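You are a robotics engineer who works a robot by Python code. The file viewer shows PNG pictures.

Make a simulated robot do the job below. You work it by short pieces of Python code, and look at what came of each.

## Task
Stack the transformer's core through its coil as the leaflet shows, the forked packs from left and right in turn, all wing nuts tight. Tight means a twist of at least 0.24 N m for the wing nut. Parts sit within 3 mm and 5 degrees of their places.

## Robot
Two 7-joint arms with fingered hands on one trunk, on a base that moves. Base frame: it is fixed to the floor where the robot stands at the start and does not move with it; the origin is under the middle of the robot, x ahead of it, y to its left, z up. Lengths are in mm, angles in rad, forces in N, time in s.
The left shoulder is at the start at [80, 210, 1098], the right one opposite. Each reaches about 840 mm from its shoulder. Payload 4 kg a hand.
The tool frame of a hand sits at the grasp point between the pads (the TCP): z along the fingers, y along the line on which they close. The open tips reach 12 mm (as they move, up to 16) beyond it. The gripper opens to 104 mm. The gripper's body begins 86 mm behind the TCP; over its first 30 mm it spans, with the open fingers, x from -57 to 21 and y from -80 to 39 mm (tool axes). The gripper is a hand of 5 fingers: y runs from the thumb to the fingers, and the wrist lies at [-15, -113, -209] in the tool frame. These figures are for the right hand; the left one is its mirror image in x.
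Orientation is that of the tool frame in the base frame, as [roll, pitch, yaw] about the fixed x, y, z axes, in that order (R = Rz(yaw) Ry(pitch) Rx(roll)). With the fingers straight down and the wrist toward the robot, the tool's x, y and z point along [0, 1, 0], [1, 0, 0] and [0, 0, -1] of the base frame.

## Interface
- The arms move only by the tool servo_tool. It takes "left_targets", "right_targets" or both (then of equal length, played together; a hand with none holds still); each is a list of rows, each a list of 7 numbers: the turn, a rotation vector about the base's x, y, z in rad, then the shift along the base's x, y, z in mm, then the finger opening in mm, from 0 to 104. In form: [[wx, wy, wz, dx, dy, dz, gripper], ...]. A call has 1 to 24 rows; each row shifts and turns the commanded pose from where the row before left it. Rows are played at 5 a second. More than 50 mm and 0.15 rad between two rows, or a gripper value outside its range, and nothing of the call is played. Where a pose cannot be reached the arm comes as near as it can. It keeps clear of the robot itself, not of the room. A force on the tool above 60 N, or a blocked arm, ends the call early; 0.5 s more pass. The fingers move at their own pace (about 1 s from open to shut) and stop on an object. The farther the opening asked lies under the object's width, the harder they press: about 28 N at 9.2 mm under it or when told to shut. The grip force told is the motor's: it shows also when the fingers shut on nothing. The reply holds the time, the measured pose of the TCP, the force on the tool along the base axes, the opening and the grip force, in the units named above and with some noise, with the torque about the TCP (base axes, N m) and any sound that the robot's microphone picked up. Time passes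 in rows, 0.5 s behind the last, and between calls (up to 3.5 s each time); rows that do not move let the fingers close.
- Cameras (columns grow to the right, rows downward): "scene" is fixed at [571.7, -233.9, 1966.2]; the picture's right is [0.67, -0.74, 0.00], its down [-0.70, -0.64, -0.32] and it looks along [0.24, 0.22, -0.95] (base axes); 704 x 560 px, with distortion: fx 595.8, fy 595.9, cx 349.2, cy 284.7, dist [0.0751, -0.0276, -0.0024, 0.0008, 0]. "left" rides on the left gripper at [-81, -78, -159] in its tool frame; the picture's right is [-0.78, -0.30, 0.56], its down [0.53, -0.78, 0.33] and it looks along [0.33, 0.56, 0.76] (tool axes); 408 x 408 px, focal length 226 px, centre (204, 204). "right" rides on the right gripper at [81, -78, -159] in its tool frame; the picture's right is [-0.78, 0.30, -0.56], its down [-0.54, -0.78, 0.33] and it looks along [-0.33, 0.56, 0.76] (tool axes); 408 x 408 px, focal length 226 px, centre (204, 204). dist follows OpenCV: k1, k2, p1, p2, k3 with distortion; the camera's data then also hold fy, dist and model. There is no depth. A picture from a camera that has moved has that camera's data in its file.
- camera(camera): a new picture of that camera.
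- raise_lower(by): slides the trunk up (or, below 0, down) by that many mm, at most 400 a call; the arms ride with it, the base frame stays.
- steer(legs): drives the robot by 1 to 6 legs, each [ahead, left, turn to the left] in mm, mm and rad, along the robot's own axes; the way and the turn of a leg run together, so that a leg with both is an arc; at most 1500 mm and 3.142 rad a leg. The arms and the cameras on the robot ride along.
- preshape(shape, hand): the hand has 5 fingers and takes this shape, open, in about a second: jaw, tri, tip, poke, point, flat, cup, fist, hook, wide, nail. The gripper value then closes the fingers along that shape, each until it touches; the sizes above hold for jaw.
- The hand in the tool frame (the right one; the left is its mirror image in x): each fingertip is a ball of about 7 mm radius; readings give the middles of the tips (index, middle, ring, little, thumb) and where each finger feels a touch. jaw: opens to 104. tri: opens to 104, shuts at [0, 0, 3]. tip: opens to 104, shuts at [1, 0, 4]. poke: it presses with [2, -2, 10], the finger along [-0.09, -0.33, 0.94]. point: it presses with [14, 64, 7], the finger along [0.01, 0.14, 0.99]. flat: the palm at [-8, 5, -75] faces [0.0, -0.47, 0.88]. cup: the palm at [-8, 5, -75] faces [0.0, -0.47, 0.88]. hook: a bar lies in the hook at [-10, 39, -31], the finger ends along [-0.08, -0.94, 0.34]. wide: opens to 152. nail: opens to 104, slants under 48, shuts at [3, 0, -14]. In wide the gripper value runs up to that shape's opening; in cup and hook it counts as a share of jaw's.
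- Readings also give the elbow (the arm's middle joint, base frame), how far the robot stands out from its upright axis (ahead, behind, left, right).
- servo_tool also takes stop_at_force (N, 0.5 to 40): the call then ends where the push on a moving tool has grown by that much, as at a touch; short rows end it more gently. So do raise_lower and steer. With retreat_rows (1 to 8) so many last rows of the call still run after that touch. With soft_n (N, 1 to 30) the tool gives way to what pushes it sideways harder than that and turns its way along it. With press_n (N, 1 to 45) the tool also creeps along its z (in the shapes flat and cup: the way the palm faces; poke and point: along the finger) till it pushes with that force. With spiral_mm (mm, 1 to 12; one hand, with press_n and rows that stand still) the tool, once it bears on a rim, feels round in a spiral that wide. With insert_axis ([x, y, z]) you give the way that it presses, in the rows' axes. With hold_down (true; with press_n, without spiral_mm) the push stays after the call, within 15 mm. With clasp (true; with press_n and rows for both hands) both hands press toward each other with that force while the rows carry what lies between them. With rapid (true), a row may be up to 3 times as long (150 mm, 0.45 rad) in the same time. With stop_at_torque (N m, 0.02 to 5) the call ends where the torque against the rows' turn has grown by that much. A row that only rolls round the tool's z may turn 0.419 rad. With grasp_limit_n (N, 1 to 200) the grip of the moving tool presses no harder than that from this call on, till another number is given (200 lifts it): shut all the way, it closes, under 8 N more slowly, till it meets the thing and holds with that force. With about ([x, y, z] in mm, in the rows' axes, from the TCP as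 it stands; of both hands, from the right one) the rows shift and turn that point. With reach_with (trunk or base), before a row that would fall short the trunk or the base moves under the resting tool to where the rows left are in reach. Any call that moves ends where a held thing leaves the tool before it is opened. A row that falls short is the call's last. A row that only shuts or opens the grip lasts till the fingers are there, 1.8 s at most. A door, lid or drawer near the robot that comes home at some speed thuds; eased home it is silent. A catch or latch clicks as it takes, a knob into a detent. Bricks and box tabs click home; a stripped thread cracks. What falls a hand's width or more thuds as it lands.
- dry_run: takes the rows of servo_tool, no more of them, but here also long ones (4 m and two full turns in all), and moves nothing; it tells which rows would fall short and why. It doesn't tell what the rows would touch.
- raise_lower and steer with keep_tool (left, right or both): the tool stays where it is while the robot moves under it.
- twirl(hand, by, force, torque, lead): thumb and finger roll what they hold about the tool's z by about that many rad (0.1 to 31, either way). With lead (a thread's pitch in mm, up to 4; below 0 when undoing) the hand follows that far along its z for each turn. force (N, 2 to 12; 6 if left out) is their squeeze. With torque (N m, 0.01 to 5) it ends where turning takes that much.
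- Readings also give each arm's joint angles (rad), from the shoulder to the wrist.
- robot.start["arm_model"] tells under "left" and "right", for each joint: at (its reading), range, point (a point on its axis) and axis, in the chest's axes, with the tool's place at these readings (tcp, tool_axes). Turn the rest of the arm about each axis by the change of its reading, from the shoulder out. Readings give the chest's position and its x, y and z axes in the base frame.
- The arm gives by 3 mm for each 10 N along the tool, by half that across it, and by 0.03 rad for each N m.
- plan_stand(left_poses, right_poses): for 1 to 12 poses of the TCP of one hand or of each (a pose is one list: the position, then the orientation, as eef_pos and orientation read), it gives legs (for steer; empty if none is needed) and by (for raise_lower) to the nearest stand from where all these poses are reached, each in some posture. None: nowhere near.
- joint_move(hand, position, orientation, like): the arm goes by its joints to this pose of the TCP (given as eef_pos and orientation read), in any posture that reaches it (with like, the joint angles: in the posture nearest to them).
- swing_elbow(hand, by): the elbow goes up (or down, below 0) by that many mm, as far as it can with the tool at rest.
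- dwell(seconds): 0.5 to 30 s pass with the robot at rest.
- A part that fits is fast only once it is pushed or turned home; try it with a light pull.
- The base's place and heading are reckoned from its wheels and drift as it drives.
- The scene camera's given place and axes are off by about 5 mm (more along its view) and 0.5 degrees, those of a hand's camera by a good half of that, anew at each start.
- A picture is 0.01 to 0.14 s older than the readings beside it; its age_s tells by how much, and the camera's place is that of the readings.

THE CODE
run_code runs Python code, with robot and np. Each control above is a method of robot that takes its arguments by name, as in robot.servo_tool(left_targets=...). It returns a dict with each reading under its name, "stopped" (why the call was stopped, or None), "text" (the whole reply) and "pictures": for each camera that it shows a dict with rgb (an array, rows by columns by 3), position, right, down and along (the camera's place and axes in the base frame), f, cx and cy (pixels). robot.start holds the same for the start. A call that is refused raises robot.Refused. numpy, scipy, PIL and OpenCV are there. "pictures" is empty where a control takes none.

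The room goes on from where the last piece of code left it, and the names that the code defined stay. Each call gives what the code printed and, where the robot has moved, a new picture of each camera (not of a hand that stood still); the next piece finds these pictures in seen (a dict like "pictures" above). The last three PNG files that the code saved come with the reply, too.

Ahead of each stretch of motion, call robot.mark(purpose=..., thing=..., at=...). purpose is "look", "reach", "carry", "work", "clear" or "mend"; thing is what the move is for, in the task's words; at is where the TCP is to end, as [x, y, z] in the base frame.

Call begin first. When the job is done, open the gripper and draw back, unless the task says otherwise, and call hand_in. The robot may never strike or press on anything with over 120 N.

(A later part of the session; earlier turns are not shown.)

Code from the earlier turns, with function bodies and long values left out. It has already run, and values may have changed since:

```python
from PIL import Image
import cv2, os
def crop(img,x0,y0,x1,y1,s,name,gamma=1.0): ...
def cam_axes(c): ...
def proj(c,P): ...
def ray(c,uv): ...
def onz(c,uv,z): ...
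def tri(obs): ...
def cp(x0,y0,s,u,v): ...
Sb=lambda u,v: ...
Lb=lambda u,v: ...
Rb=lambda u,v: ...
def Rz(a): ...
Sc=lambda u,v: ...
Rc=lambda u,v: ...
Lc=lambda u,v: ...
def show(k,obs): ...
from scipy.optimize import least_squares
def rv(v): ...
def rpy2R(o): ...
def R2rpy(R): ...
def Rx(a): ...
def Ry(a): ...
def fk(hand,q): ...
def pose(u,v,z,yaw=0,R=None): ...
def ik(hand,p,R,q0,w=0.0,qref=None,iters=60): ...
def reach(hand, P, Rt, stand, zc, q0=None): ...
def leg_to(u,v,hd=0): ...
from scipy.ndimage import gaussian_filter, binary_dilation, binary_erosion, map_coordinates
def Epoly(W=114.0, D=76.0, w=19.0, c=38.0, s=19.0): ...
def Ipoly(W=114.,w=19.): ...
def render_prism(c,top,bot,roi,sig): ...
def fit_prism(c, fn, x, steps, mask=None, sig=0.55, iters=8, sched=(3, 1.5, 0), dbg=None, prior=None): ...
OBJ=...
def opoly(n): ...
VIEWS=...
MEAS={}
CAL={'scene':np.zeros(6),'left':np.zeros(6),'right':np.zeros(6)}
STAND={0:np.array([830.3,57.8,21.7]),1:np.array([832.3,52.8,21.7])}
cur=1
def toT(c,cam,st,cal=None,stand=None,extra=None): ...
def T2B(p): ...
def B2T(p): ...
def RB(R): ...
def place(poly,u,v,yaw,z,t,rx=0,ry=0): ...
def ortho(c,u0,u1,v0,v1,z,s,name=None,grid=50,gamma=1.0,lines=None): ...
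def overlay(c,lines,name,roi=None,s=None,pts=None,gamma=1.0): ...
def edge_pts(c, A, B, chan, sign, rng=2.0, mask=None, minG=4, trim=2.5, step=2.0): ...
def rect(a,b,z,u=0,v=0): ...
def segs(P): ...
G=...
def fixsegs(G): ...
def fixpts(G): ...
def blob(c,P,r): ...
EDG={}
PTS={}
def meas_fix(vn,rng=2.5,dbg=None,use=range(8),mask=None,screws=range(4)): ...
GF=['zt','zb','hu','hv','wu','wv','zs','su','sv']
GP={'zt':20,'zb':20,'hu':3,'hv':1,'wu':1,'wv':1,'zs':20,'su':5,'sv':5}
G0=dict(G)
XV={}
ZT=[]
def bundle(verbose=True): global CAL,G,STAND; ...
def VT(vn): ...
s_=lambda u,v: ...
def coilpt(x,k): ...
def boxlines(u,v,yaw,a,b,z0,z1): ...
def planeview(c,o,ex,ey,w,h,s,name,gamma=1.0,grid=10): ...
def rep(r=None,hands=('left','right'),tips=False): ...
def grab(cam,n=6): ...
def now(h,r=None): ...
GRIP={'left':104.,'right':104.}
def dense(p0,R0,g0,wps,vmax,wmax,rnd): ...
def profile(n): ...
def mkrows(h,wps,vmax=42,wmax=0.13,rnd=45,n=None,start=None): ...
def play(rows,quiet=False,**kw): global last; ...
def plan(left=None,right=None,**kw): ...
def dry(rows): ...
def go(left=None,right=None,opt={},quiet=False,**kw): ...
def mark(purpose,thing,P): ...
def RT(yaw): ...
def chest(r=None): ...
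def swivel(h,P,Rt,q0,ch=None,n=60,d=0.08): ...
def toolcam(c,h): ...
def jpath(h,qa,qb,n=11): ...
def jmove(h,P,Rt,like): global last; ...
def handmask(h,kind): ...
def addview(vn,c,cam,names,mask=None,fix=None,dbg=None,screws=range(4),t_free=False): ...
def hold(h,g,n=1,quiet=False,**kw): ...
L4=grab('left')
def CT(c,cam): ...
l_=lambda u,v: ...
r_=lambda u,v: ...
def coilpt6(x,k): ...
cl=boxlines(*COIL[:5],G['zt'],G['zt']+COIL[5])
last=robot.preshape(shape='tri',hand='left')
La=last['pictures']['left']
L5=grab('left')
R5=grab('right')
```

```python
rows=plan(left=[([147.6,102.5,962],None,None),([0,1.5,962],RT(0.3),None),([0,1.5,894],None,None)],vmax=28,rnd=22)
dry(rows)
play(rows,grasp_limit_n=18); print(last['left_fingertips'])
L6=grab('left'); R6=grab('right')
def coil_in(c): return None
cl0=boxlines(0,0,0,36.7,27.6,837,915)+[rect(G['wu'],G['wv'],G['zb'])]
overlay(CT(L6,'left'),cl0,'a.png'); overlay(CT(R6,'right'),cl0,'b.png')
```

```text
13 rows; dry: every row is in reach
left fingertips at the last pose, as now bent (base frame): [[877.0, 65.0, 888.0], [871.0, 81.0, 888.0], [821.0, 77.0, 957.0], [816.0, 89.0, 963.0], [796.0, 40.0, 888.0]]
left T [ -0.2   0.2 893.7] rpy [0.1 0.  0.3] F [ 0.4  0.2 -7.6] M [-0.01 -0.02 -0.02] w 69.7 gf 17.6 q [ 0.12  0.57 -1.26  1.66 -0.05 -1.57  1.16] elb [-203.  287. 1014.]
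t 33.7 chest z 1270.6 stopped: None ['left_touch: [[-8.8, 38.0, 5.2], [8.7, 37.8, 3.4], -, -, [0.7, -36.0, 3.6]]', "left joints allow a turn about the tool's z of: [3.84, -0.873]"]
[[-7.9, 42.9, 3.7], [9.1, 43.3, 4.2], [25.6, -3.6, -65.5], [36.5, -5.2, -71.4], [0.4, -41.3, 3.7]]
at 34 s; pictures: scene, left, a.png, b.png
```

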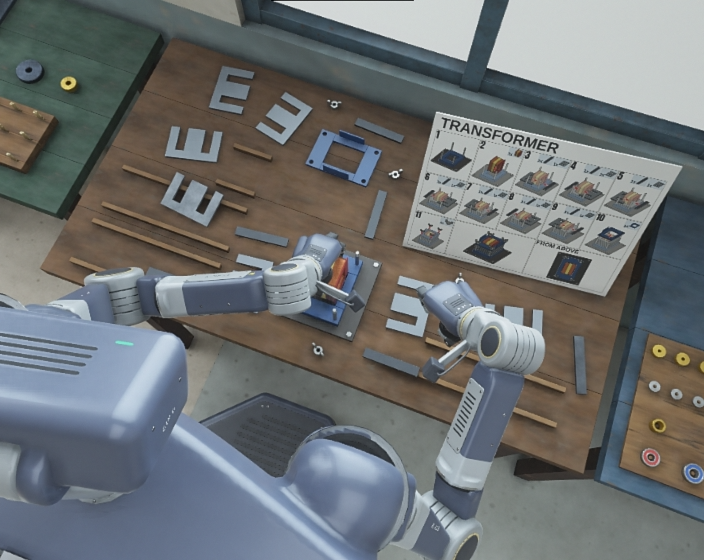

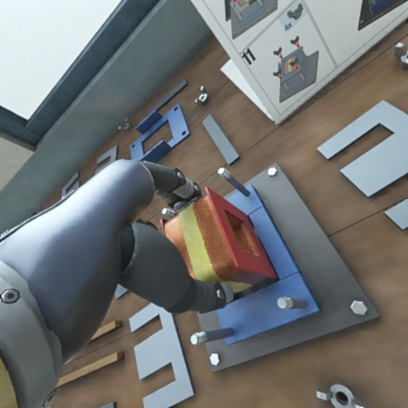

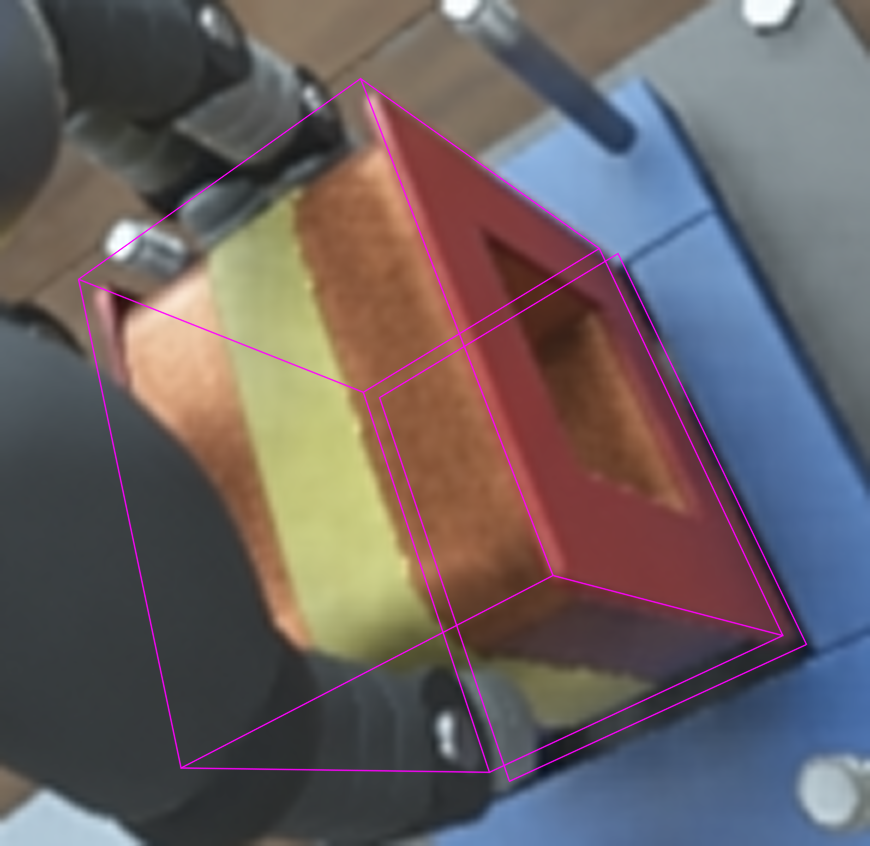

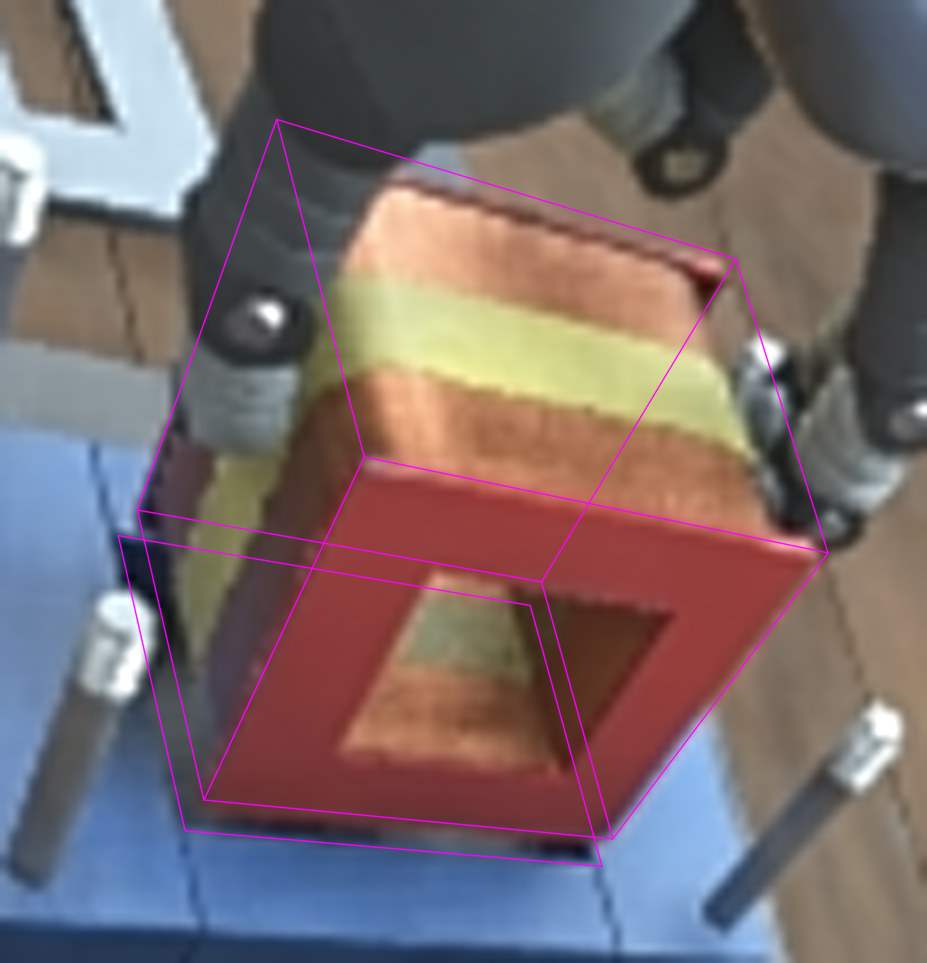

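```python
def hullmask(c,P,grow=3):
    m=np.zeros(c['rgb'].shape[:2],np.uint8); cv2.fillConvexPoly(m,cv2.convexHull(np.round(proj(c,np.array(P))).astype(np.int32)),1)
    return binary_dilation(m>0,iterations=grow) if grow else m>0
def studmask(c,z0=None):
    m=np.zeros(c['rgb'].shape[:2],bool)
    for p in rect(62,38,0): m|=hullmask(c,np.vstack([rect(4,4,z0 or G['zb'],p[0],p[1]),rect(4,4,G['zb']+61,p[0],p[1])]),2)
    return m
def coilmask(c,z0=None,grow=3):
    z0=G['zb'] if z0 is None else z0
    return hullmask(c,np.vstack([rect(37,28,z0),rect(37,28,max(z0+78 if z0>G['zb'] else 0,G['zb']+62))]),grow)
import inspect
src=None
# looser per-view noise and a robust screw weight
_b=bundle.__code__
def blob(c,P,r):
    p=proj(c,P); g=np.asarray(c['rgb']).mean(2); H,W=g.shape
    if not(r+2<p[0]<W-r-3 and r+2<p[1]<H-r-3): return None
    yy,xx=np.mgrid[:H,:W]
    for k in range(4):
        m=(xx-p[0])**2+(yy-p[1])**2<r*r; th=(np.percentile(g[m],90)+np.percentile(g[m],25))/2; w=np.clip(g[m]-th,0,15); p=np.array([(w*xx[m]).sum(),(w*yy[m]).sum()])/w.sum()
    return p
XS=np.array([.5,.5,.5,.1,.1,.1])
def bundle(verbose=True,its=3):
    keys=[('cal',k) for k in CAL]+[('st',k) for k in STAND]+[('obj',k) for k in OBJ]+[('xv',k) for k in VIEWS]
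    src={'cal':CAL,'st':STAND,'obj':OBJ,'xv':XV}
    for k in VIEWS: XV.setdefault(k,np.zeros(6))
    x0=np.concatenate([np.array(src[a][b],float) for a,b in keys]+[[G[k] for k in GF]])
    sl={}; i=0
    for a,b in keys: n=len(src[a][b]); sl[a,b]=np.arange(i,i+n); i+=n
    gi=np.arange(i,len(x0)); N=len(x0)
    lite={vn:{k:v for k,v in c.items() if k!='rgb'} for vn,(c,_,_,_) in VIEWS.items()}
    def vres(vn,x,rep=None):
        _,cam,st,_=VIEWS[vn]; g=dict(G); g.update(zip(GF,x[gi])); c=toT(lite[vn],cam,st or 0,x[sl['cal',cam]],x[sl['st',st or 0]],x[sl['xv',vn]]); r=[np.zeros(0)]
        for (v,n),m in MEAS.items():
            if v!=vn: continue
            o=x[sl['obj',n]]; e=(proj(c,place(opoly(n),o[0],o[1],o[2],g['zt'],g['t'])[0])-m).ravel(); r.append(e/0.3*np.sqrt(3/len(m)))
            if rep is not None: rep[vn,n]=e
        fs=fixsegs(g); fp=fixpts(g)
        for (v,i),p in EDG.items():
            if v!=vn or len(p)<4: continue
            a,b=proj(c,np.array(fs[i])); d=(b-a)/np.linalg.norm(b-a); e=(p-a)@np.array([d[1],-d[0]]); r.append(np.arctan(e/0.8)*0.8/0.3*np.sqrt(2/len(p)))
            if rep is not None: rep[vn,'e%d'%i]=np.array([np.median(e)])
        for (v,i),p in PTS.items():
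            if v!=vn: continue
            e=proj(c,fp[i])-p; r.append(e/max(0.35,0.7*c['f']/np.linalg.norm(fp[i]-c['position'])))
            if rep is not None: rep[vn,'p%d'%i]=e/2
        return np.concatenate(r)
    mu=x0.copy(); sg=np.ones(N)
    for k in CAL: mu[sl['cal',k]]=0; sg[sl['cal',k]]=[4,4,6,.4,.4,.4] if k=='scene' else [2,2,3,.25,.25,.25]
    for k in VIEWS: mu[sl['xv',k]]=0; sg[sl['xv',k]]=XS if VIEWS[k][1]!='scene' else 0.003
    for k in STAND: sg[sl['st',k]]=[30,30,3]
    for k in OBJ: sg[sl['obj',k]]=[30,30,10]
    mu[gi]=[G0[k] for k in GF]; sg[gi]=[GP[k] for k in GF]
    for k,z,s_ in ZT: j=gi[GF.index(k)]; mu[j]=z; sg[j]=s_
    x=x0.copy()
    for it in range(its):
        Hh=np.diag(1/sg**2); b=(x-mu)/sg**2
        for vn,(c,cam,st,_) in VIEWS.items():
            idx=np.concatenate([sl['cal',cam],sl['st',st or 0],sl['xv',vn],gi]+[sl['obj',n] for (v,n) in MEAS if v==vn]); r=vres(vn,x)
            if not len(r): continue
            J=[]
            for j in idx: y=x.copy(); y[j]+=1e-3; J.append((vres(vn,y)-r)/1e-3)
            J=np.array(J).T; w=1/(1+(r/3)**2) if it else np.ones(len(r)); Hh[np.ix_(idx,idx)]+=(J*w[:,None]).T@J; b[idx]+=(J*w[:,None]).T@r
        x=x-np.linalg.solve(Hh,b)
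    sd=np.sqrt(np.diag(np.linalg.inv(Hh)))
    for a,b in keys: src[a][b]=x[sl[a,b]].copy()
    G.update({k:float(v) for k,v in zip(GF,x[gi])})
    if verbose:
        for k in CAL: print(k,CAL[k].round(2),'+-',sd[sl['cal',k]].round(2))
        print('stand',cur,STAND[cur].round(2),sd[sl['st',cur]].round(2),{k:(round(G[k],2),round(float(s),2)) for k,s in zip(GF,sd[gi]) if k in('zt','zb')})
        rp={}
        for vn in VIEWS: vres(vn,x,rp)
        print('bad',{k:round(float(np.sqrt(np.mean(e**2))),2) for k,e in rp.items() if np.sqrt(np.mean(e**2))>0.6})
ml=handmask('left','open')|coilmask(CT(L6,'left'),834)|studmask(CT(L6,'left'))
mr=handmask('right','nail')|coilmask(CT(R6,'right'),834)|studmask(CT(R6,'right'))
addview('L6',L6,'left',['Ee','I4','Ef'],mask=ml,fix=[0,1,3,7,6],screws=[0,1,3],dbg='a.png')
addview('R6',R6,'right',['Ef','Eg','I4'],mask=mr,fix=[0,1,3,7,6],screws=[0,1,3],dbg='b.png')
addview('L4',L4,'left',['I1','I3'],mask=handmask('left','open'),fix=[],screws=[2])
addview('L5',L5,'left',['I1','I4'],mask=handmask('left','open'),fix=[],screws=[2])
bundle()
```

```text
L6 Ee [-1.61 -0.44 -0.29 -1.62  5.2 ] 7.5
L6 I4 [-2.23 -0.98 -0.2  -1.68  5.2 ] 5.1
L6 Ef [-1.75 -0.94 -0.1  -3.    5.2 ] 9.2
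R6 Ef [ 0.14  1.13 -0.01 -2.49  5.2 ] 9.4
R6 Eg [ 0.16  0.4   0.09 -1.93  5.2 ] 9.5
R6 I4 [-1.    0.86 -0.18 -1.01  5.2 ] 6.4
L4 I1 [ 0.08 -0.55 -0.17 -1.05  5.2 ] 3.9
L4 I3 [-1.02 -0.31  0.15 -0.36  5.2 ] 3.5
L5 I1 [-0.78  0.2   0.02 -2.07  5.2 ] 3.8
L5 I4 [-0.61 -1.17 -0.01 -2.44  5.2 ] 4.6
scene [ 4.64 -5.77  2.1   0.34  0.07  0.19] +- [2.3  2.2  1.89 0.1  0.1  0.12]
left [ 1.03  0.52 -1.69  0.38  0.04  0.11] +- [1.12 0.96 1.49 0.09 0.08 0.09]
right [ 0.7  -1.06  2.13 -0.04  0.15 -0.14] +- [1.13 0.98 1.46 0.08 0.08 0.09]
stand 1 [834.77  55.53  21.67] [0.82 0.84 0.12] {'zt': (803.77, 1.71), 'zb': (828.66, 1.71)}
bad {('L3', 'p2'): 0.84, ('L6', 'e1'): 2.99}
at 34 s; pictures: a.png, b.png
```

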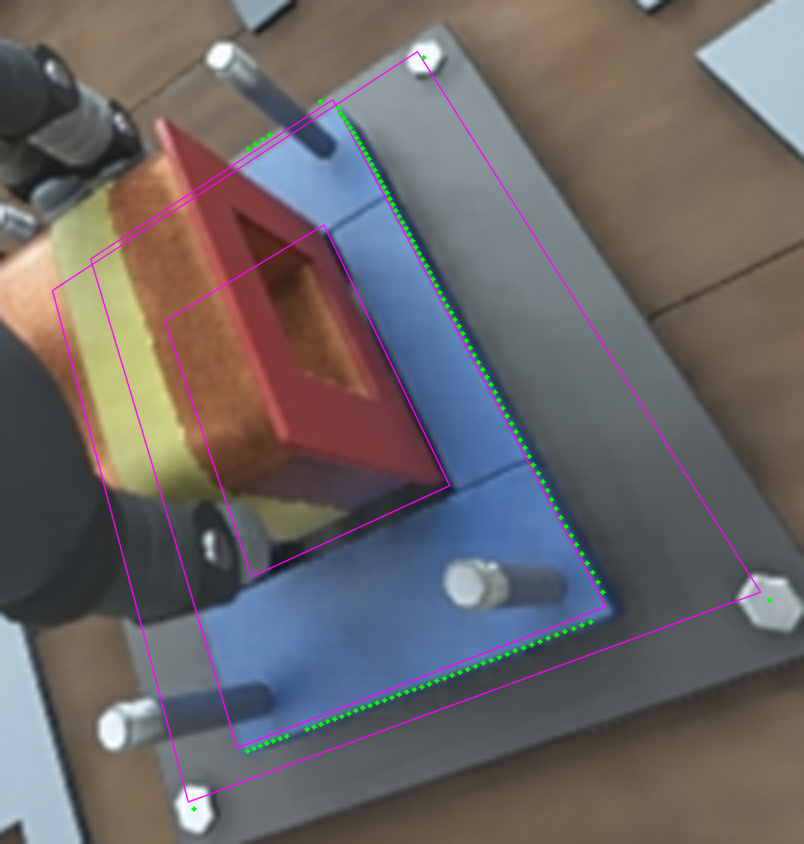

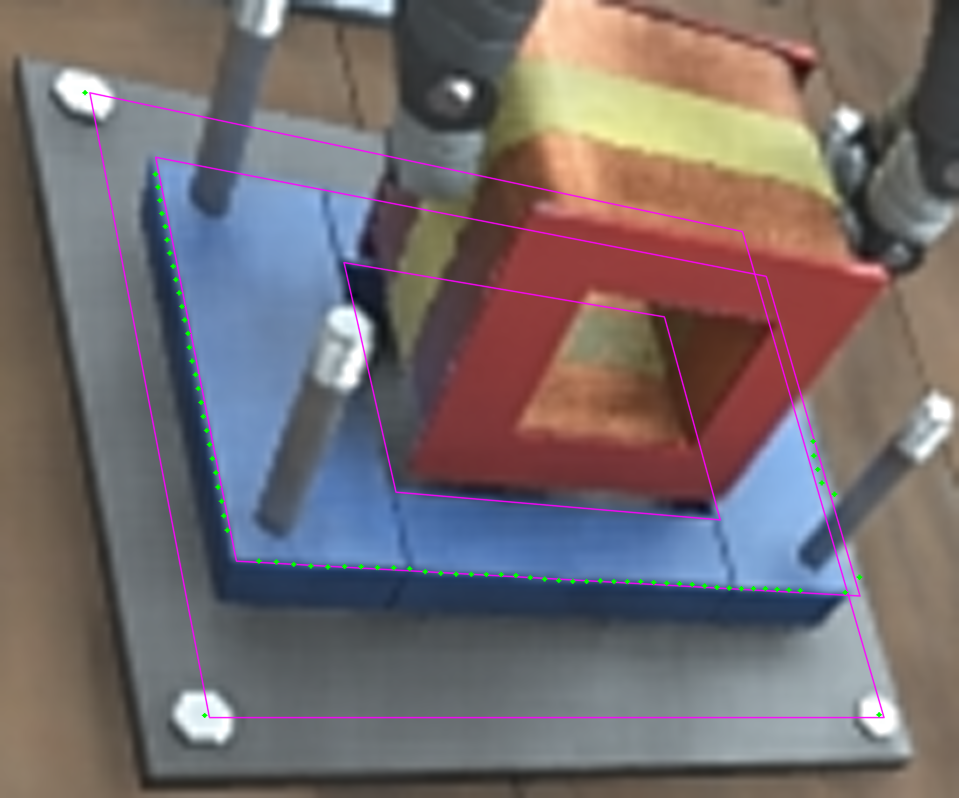

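```python
EDG.pop(('L6',1),None)
def fit_edges(views,fn,x0,free,prior=None,rngs=(3,2,1.5),dbg=None):
    # views: list of (cam, chan, [edge indices], mask); fn(x)-> list of (A,B)
    x=np.array(x0,float); free=list(free); xin=x.copy()
    for rng in rngs:
        ob=[]
        for c,ch,ids,mask in views:
            E=fn(x)
            for i in ids:
                i,sg=i if isinstance(i,tuple) else (i,0)
                p=edge_pts(c,E[i][0],E[i][1],ch,sg,rng=rng,mask=mask,minG=3)
                if len(p)>=3: ob.append((c,i,p))
        def res(y):
            z=x.copy(); z[free]=y; E=fn(z); r=[]
            for c,i,p in ob:
                a,b=proj(c,np.array(E[i])); d=(b-a)/np.linalg.norm(b-a); r.append((p-a)@np.array([d[1],-d[0]]))
            if prior is not None: r.append((y-xin[free])/np.array(prior))
            return np.concatenate(r)
        s=least_squares(res,x[free],loss='cauchy',f_scale=0.4); x[free]=s.x
    if dbg:
        for (c,ch,ids,mask),nm in zip(views,dbg): overlay(c,[np.array(e) for e in fn(x)],nm,pts=[q for cc,i,p in ob if cc is c for q in p])
    return x,float(np.sqrt(np.mean(s.fun**2)))
def coiledges(x):
    u,v,yaw,z,rx,ry,a,b,h,bw,b0,b1=x; R=Rz(np.radians(yaw))@Ry(np.radians(ry))@Rx(np.radians(rx)); P=lambda p:R@np.array(p,float)+[u,v,z]; E=[]
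    for s in(-1,1):
        E+=segs([P((-a,s*b,0)),P((a,s*b,0)),P((a,s*b,h)),P((-a,s*b,h))])+segs([P((-bw,s*b,b0)),P((bw,s*b,b0)),P((bw,s*b,b1)),P((-bw,s*b,b1))])
    return E
def red(c): a=np.asarray(c['rgb'],np.float32); return 100*(a[...,0]-a[...,1])/(a.mean(2)+40)*1.5
cl6,cr6=VT('L6'),VT('R6')
x,e=fit_edges([(cl6,red(cl6),[0,1,2,3,4,5,6,7],None),(cr6,red(cr6),[0,1,2,3,4,5,6,7],None)],coiledges,[0,-1,0,835,0,0,36.7,27.6,77.9,20,16,60],[0,1,2,3,4,5,6,8,9,10,11],dbg=['a.png','b.png'])
print(x.round(2),e,G)
print(XV['L6'].round(2),XV['R6'].round(2))
```

```text
[ -1.22  -0.3    0.82 831.36  -0.53   0.8   37.13  27.6   80.94  19.    21.52  65.65] 0.36750346064344175 {'zt': 803.7732755201453, 'zb': 828.6635925033494, 'hu': 71.7399302157601, 'hv': 47.131760755181084, 'wu': 37.886671396066085, 'wv': 28.47334608526205, 't': 5.2, 'zs': 814.9985456877504, 'su': 78.65776735359297, 'sv': 73.71838982524416, 'zst': 890.0, 'tu': 62.0, 'tv': 38.0}
[ 0.28  0.19  0.54 -0.01 -0.07  0.07] [ 0.1  -0.08  0.17  0.01 -0.02 -0.05]
at 34 s; pictures: a.png, b.png
```

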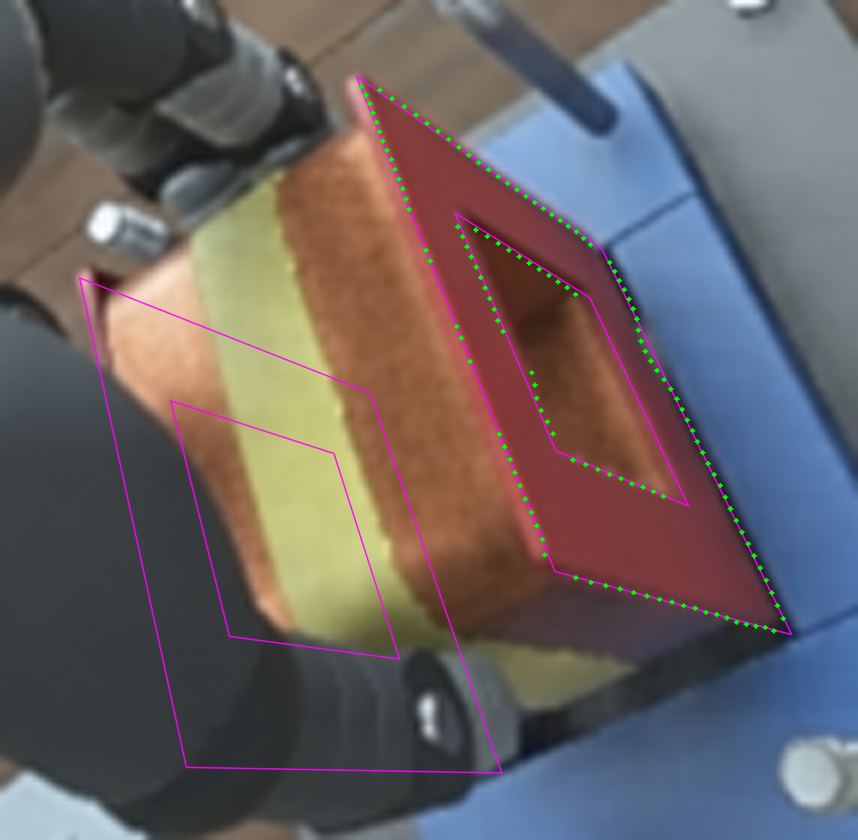

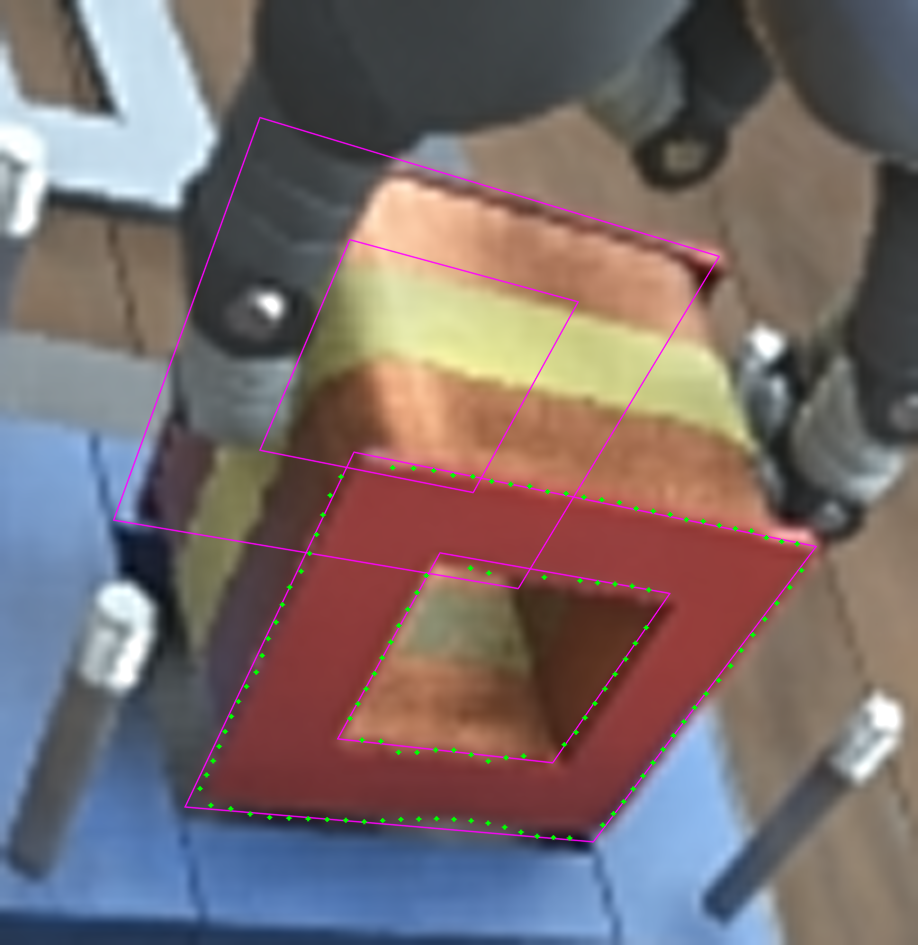

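```python
def lum(c): a=np.asarray(c['rgb'],np.float32); return a@np.array([.299,.587,.114],np.float32)
x,e=fit_edges([(cl6,lum(cl6),[1,2,3,4,5,6,7,10],None),(cr6,lum(cr6),[1,2,4,5,6,7,10],None)],coiledges,[0,-1,0,835,0,0,36.7,27.6,77.9,20,16,60],[0,1,2,3,4,5,6,9,10,11],dbg=['a.png','b.png'],rngs=(2.5,1.5))
print(x.round(2),e)
Image.fromarray(np.hstack([np.clip(cv2.resize(lum(L6)[175:300,190:300],None,fx=7,fy=7,interpolation=cv2.INTER_CUBIC)*1.6,0,255).astype(np.uint8),np.clip(cv2.resize(lum(R6)[50:175,95:205],None,fx=7,fy=7,interpolation=cv2.INTER_CUBIC)*1.6,0,255).astype(np.uint8)])).save('c.png')
```

```text
[ -2.08  -2.01   1.46 832.17  -2.1    2.53  37.28  27.6   77.9   20.24  21.89  61.56] 0.3587220734666305
at 34 s; pictures: a.png, b.png, c.png
```

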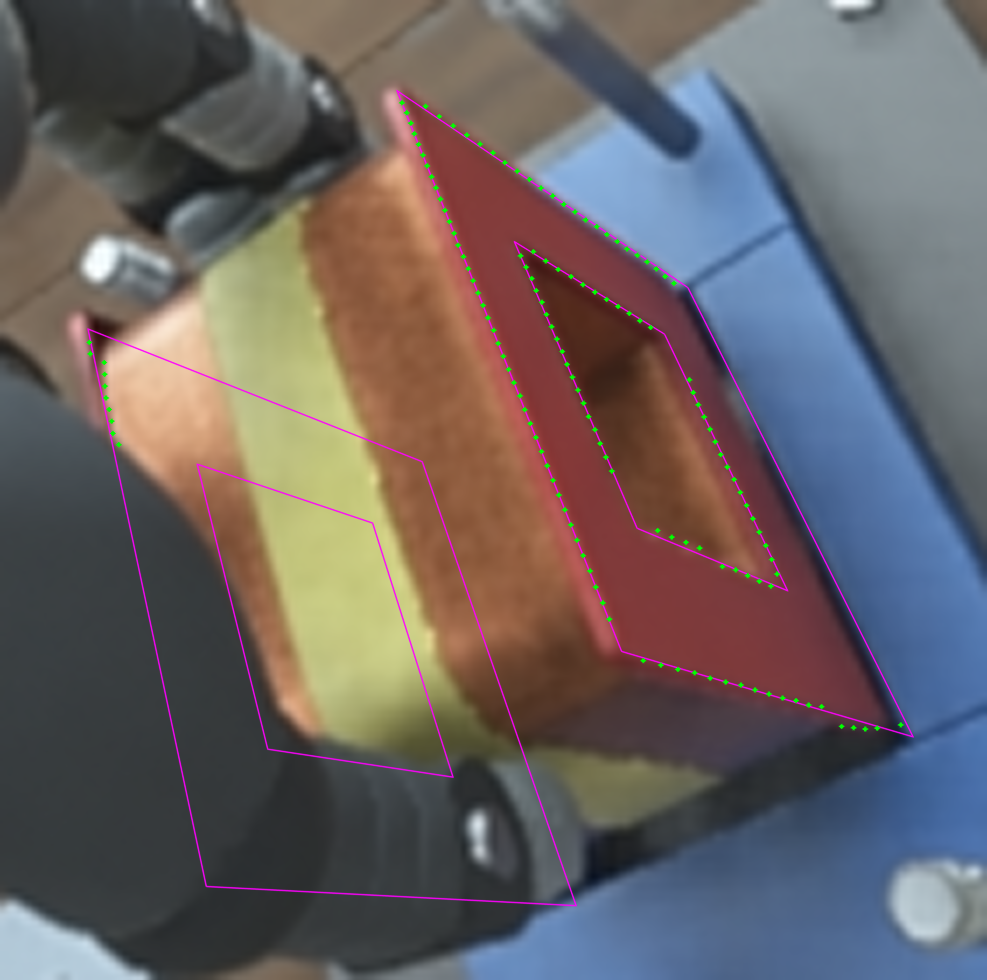

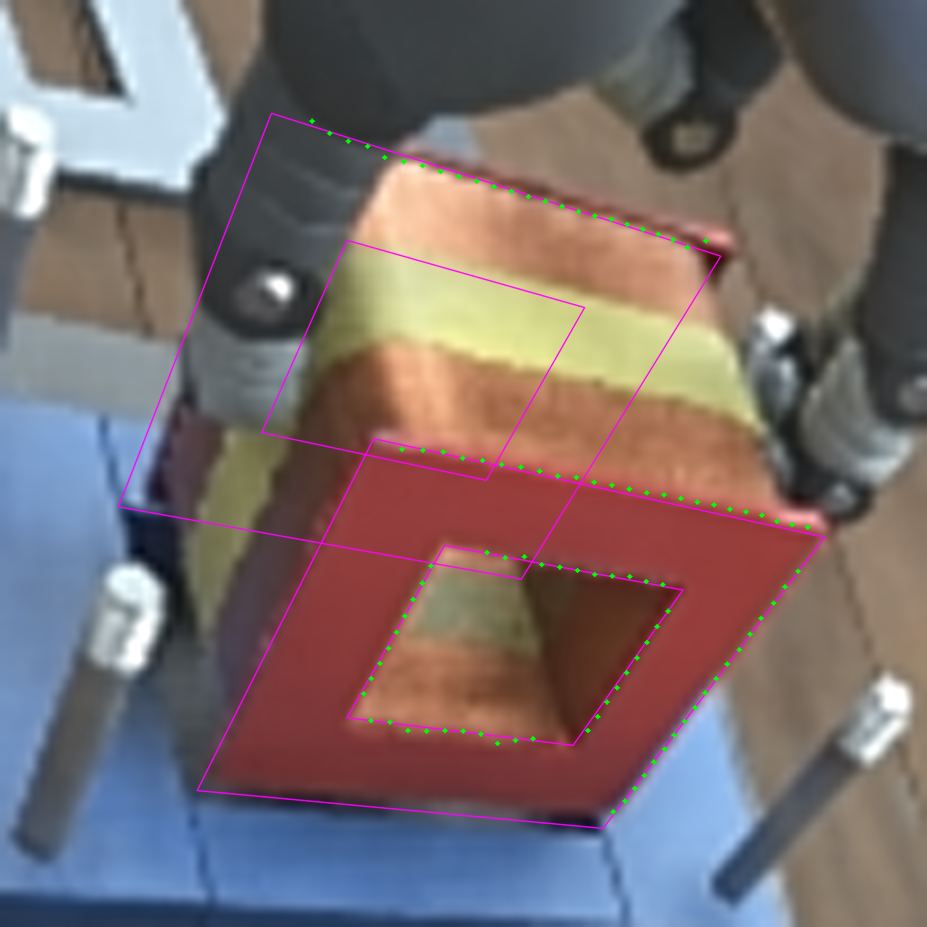

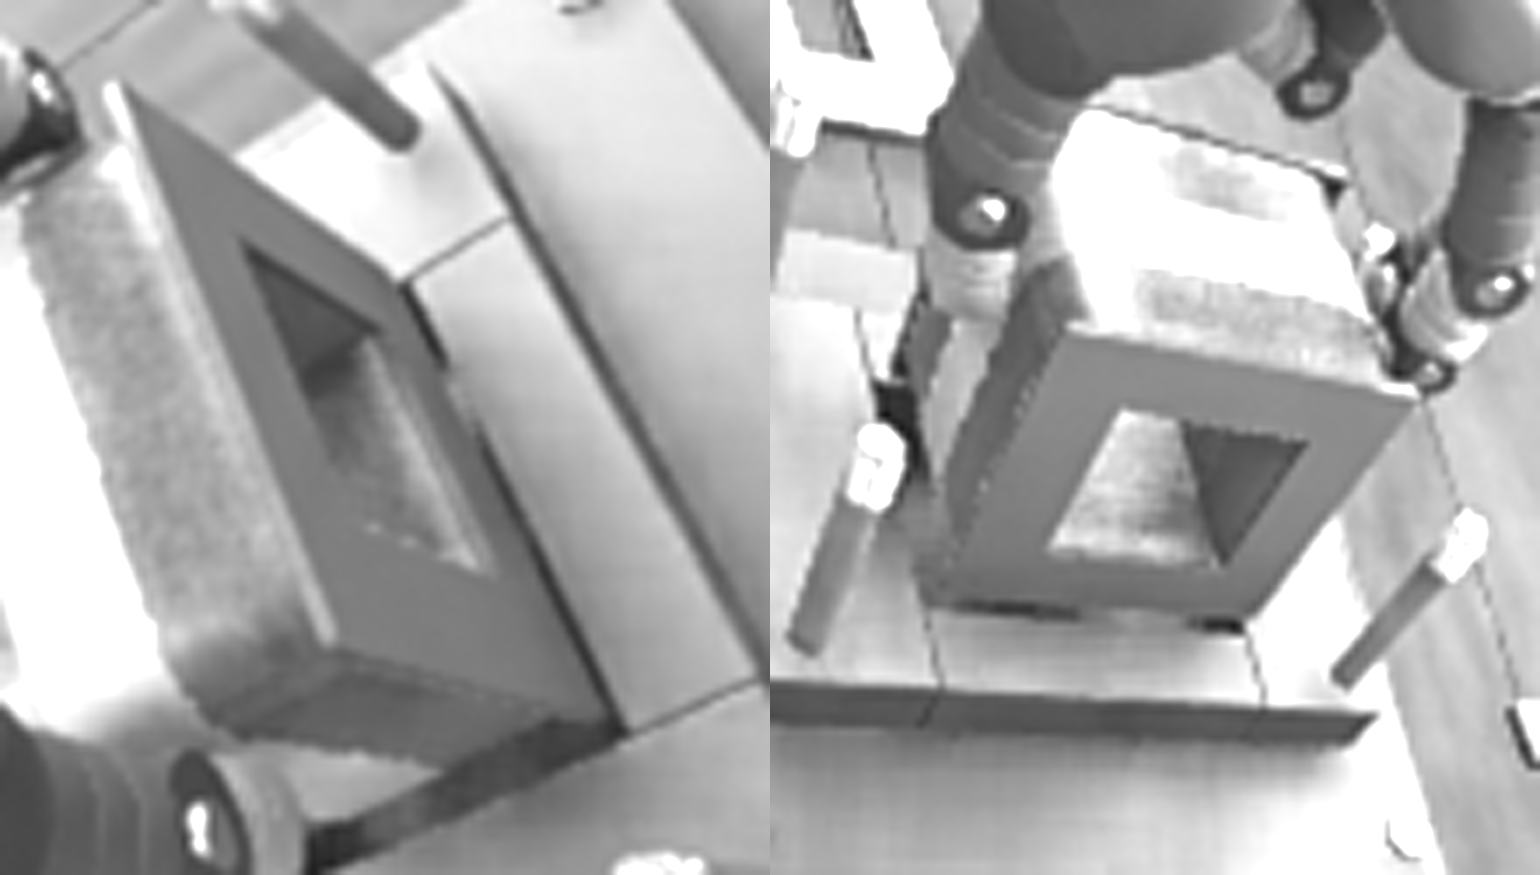

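```python
l_=lambda u,v:cp(190,175,7,u,v); r_=lambda u,v:cp(95,50,7,u-770,v)
def cpt(x,i): return coiledges(x)[i][0]
ob=[(cl6,l_(120,85),2),(cl6,l_(338,648),3),(cl6,l_(402,283),1),(cl6,l_(605,715),0),(cl6,l_(243,245),6),(cl6,l_(385,325),5),(cl6,l_(500,580),4),(cl6,l_(362,525),7),
(cr6,r_(1067,335),3),(cr6,r_(1422,400),2),(cr6,r_(940,598),0),(cr6,r_(1250,618),1),(cr6,r_(1120,410),7),(cr6,r_(1312,440),6),(cr6,r_(1220,570),5),(cr6,r_(1045,552),4)]
x0=np.array([0,-1,0,835,0,0,36.7,27.6,77.9,20,18,60]); fr=[0,1,2,3,4,5,6,8,9,10,11]
def ff(y):
    z=x0.copy(); z[fr]=y; return np.concatenate([proj(c,cpt(z,i))-p for c,p,i in ob])
s=least_squares(ff,x0[fr]); x1=x0.copy(); x1[fr]=s.x; print(x1.round(2),s.fun.round(1))
x,e=fit_edges([(cl6,lum(cl6),[0,1,2,3,4,5,6],None),(cr6,lum(cr6),[0,1,2,4,5,6,7],None)],coiledges,x1,fr,dbg=['a.png','b.png'],rngs=(1.2,1.0))
print(x.round(2),e)
```

```text
[  0.9    0.11  -0.01 831.85  -0.12  -0.17  35.8   27.6   80.13  19.64  19.82  62.27] [ 0.1 -0.2  0.5 -0.4 -0.6 -0.6  0.2 -0.2 -0.5 -1.  -0.1  0.7  0.1  0.2 -0.4  0.  -0.2 -1.  -0.9 -0.2  0.1 -0.1 -0.2  1.  -0.2  0.4 -1.1  0.6 -0.  -0.2  0.2 -0.4]
[  0.64  -0.03   0.56 833.53  -0.25   0.14  36.68  27.6   78.87  20.07  17.69  61.2 ] 0.19066185873424651
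at 34 s; pictures: a.png, b.png
```

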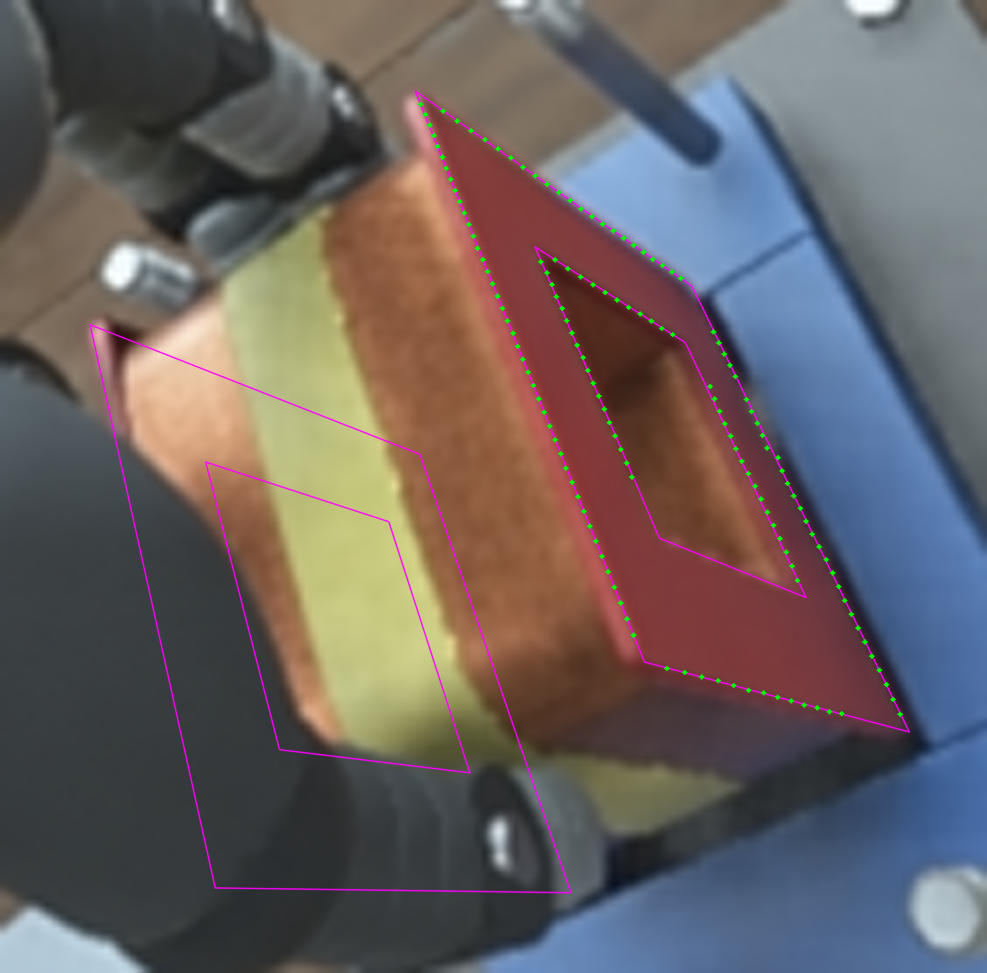

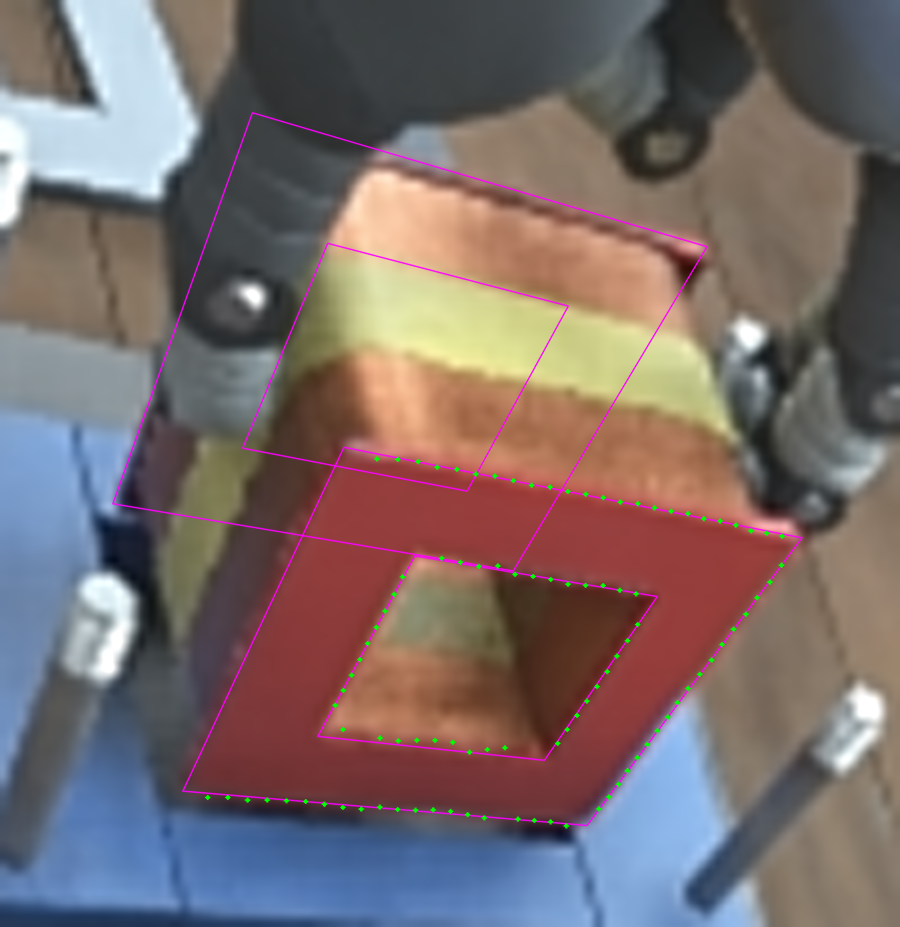

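```python
def rrow(h,d=(0,0,0),w=(0,0,0),g=None):
    Z=Rz(np.radians(STAND[cur][2])); return [float(x) for x in np.r_[Z@np.radians(w),Z@np.array(d,float),GRIP[h] if g is None else g]]
rows=[rrow('left',(-0.6,0,-1.5),(0,0,-0.4))]+[rrow('left',(0,0,-2.5))]*10
play({'left':rows},stop_at_force=4)
```

```text
left T [ -0.6  -0.2 887. ] rpy [0.2 0.1 0.1] F [-0.4 -0.  -7.6] M [ 0.    0.03 -0.01] w 69.1 gf 17.5 q [ 0.13  0.56 -1.26  1.65 -0.05 -1.55  1.15] elb [-205.  291. 1012.]
t 35.2 chest z 1270.5 stopped: stopped in row 5 (left hand): the force on the tool changed by as much as was asked; the commanded pose now lies on the row's line, as far along as the tool got ['left_touch: [[-8.6, 38.5, 4.0], [7.7, 38.3, 3.9], -, -, [-0.2, -37.5, 3.1]]', "left joints allow a turn about the tool's z of: [3.84, -0.873]", "stopped in row 5 (left hand): the force on the tool changed by as much as was asked; the commanded pose now lies on the row's line, as far along as the tool got"]
at 35 s; pictures: scene, left
```

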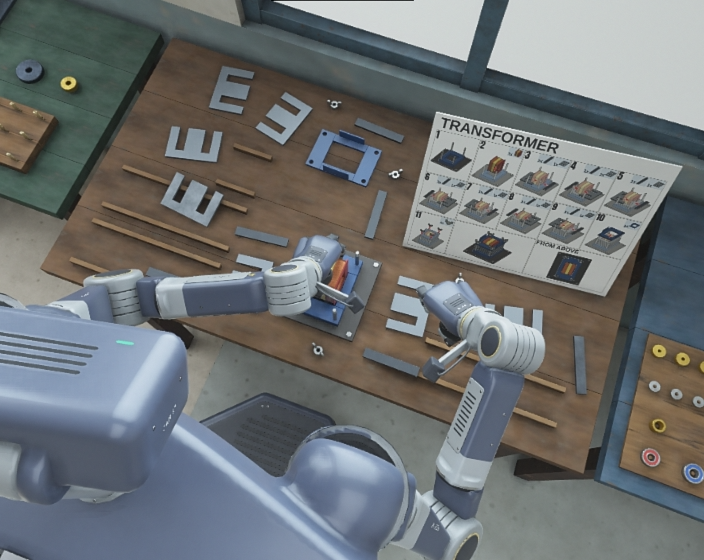

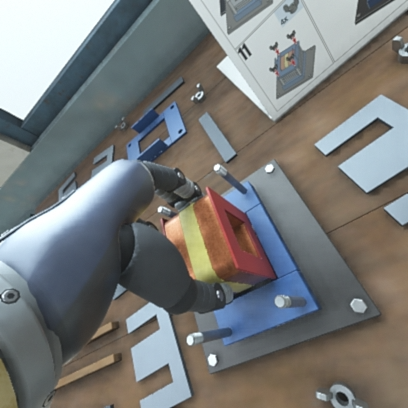

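```python
def lumview(items,name,s=7,gain=1.5):
    ims=[np.clip(cv2.resize(lum(c)[y0:y1,x0:x1],None,fx=s,fy=s,interpolation=cv2.INTER_CUBIC)*gain,0,255).astype(np.uint8) for c,(x0,y0,x1,y1) in items]
    H=max(i.shape[0] for i in ims); Image.fromarray(np.hstack([np.pad(i,((0,H-i.shape[0]),(0,0))) for i in ims])).save(name)
def localise(c,cam,use=(0,1,2,3,4,5,6,7),screws=range(4),mask=None,objs=(),prior=XS*1.5,rng=2.5):
    # pose of this one picture against the fixture and listed flat parts
    ex=np.zeros(6); ch=lum(c); st=cur if cam!='scene' else 0; lite={k:v for k,v in c.items() if k!='rgb'}; OM=[]
    for k,r_ in enumerate((rng,1.5)):
        ct=toT(c,cam,st,extra=ex); fs=fixsegs(G); fp=fixpts(G)
        ob=[(i,edge_pts(ct,*fs[i],ch,1,rng=r_,mask=mask,minG=3)) for i in use]; ob=[(i,p) for i,p in ob if len(p)>3]
        sp=[(i,blob(ct,fp[i],max(4,7*c['f']/np.linalg.norm(fp[i]-ct['position'])+1.5))) for i in screws]; sp=[(i,p) for i,p in sp if p is not None]
        if k==0:
            for n in objs:
                f=lambda x:place(opoly(n),x[0],x[1],x[2],x[3],G['t'])
                x,e=fit_prism(ct,f,list(OBJ[n])+[G['zt']],[.4,.4,.4,1.5],sched=(1.2,0),prior=[50,50,50,3],mask=mask); OM.append((f(list(OBJ[n])+[G['zt']])[0],proj(ct,f(x)[0])))
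        def res(e):
            t=toT(lite,cam,st,extra=e); r=[e/prior]
            for i,p in ob:
                a,b=proj(t,np.array(fs[i])); d=(b-a)/np.linalg.norm(b-a); q=(p-a)@np.array([d[1],-d[0]]); r.append(np.arctan(q/0.8)*0.8/0.3*np.sqrt(2/len(p)))
            for i,p in sp: r.append((proj(t,fp[i])-p)/max(0.35,0.7*c['f']/np.linalg.norm(fp[i]-t['position'])))
            for P,m in OM: r.append((proj(t,P)-m).ravel()/0.4*np.sqrt(3/len(m)))
            return np.concatenate(r)
        ex=least_squares(res,ex,loss='soft_l1',f_scale=2).x
    return toT(c,cam,st,extra=ex),ex
L7=grab('left'); R7=grab('right')
ml=handmask('left','open')|coilmask(CT(L7,'left'))|studmask(CT(L7,'left'))
mr=handmask('right','nail')|coilmask(CT(R7,'right'))|studmask(CT(R7,'right'))
cl7,ex=localise(L7,'left',use=[0,3],screws=[0,1,3],mask=ml,objs=['Ee','Ef','I4']); print(ex.round(2))
cr7,ex=localise(R7,'right',use=[0,3],screws=[0,1,3],mask=mr,objs=['Ef','I4']); print(ex.round(2))
x1=x.copy(); x1[3]-=6
x2,e=fit_edges([(cl7,lum(cl7),[1,2,3,4,5,6],None),(cr7,lum(cr7),[1,2,4,5,6,7],None)],coiledges,x1,[0,1,2,3,4,5],dbg=['a.png','b.png'],rngs=(1.5,1.0))
print(x2.round(2),e)
lumview([(L7,(190,175,300,300)),(R7,(95,50,205,175))],'c.png')
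```

```text
[ 0.75 -0.28 -0.33 -0.08 -0.14  0.09]
[ 0.2  -0.    0.17  0.01 -0.03 -0.08]
[ -0.28   0.39  -0.57 827.28   0.11   0.38  36.68  27.6   78.87  20.07  17.69  61.2 ] 0.15782313222215963
at 35 s; pictures: a.png, b.png, c.png
```

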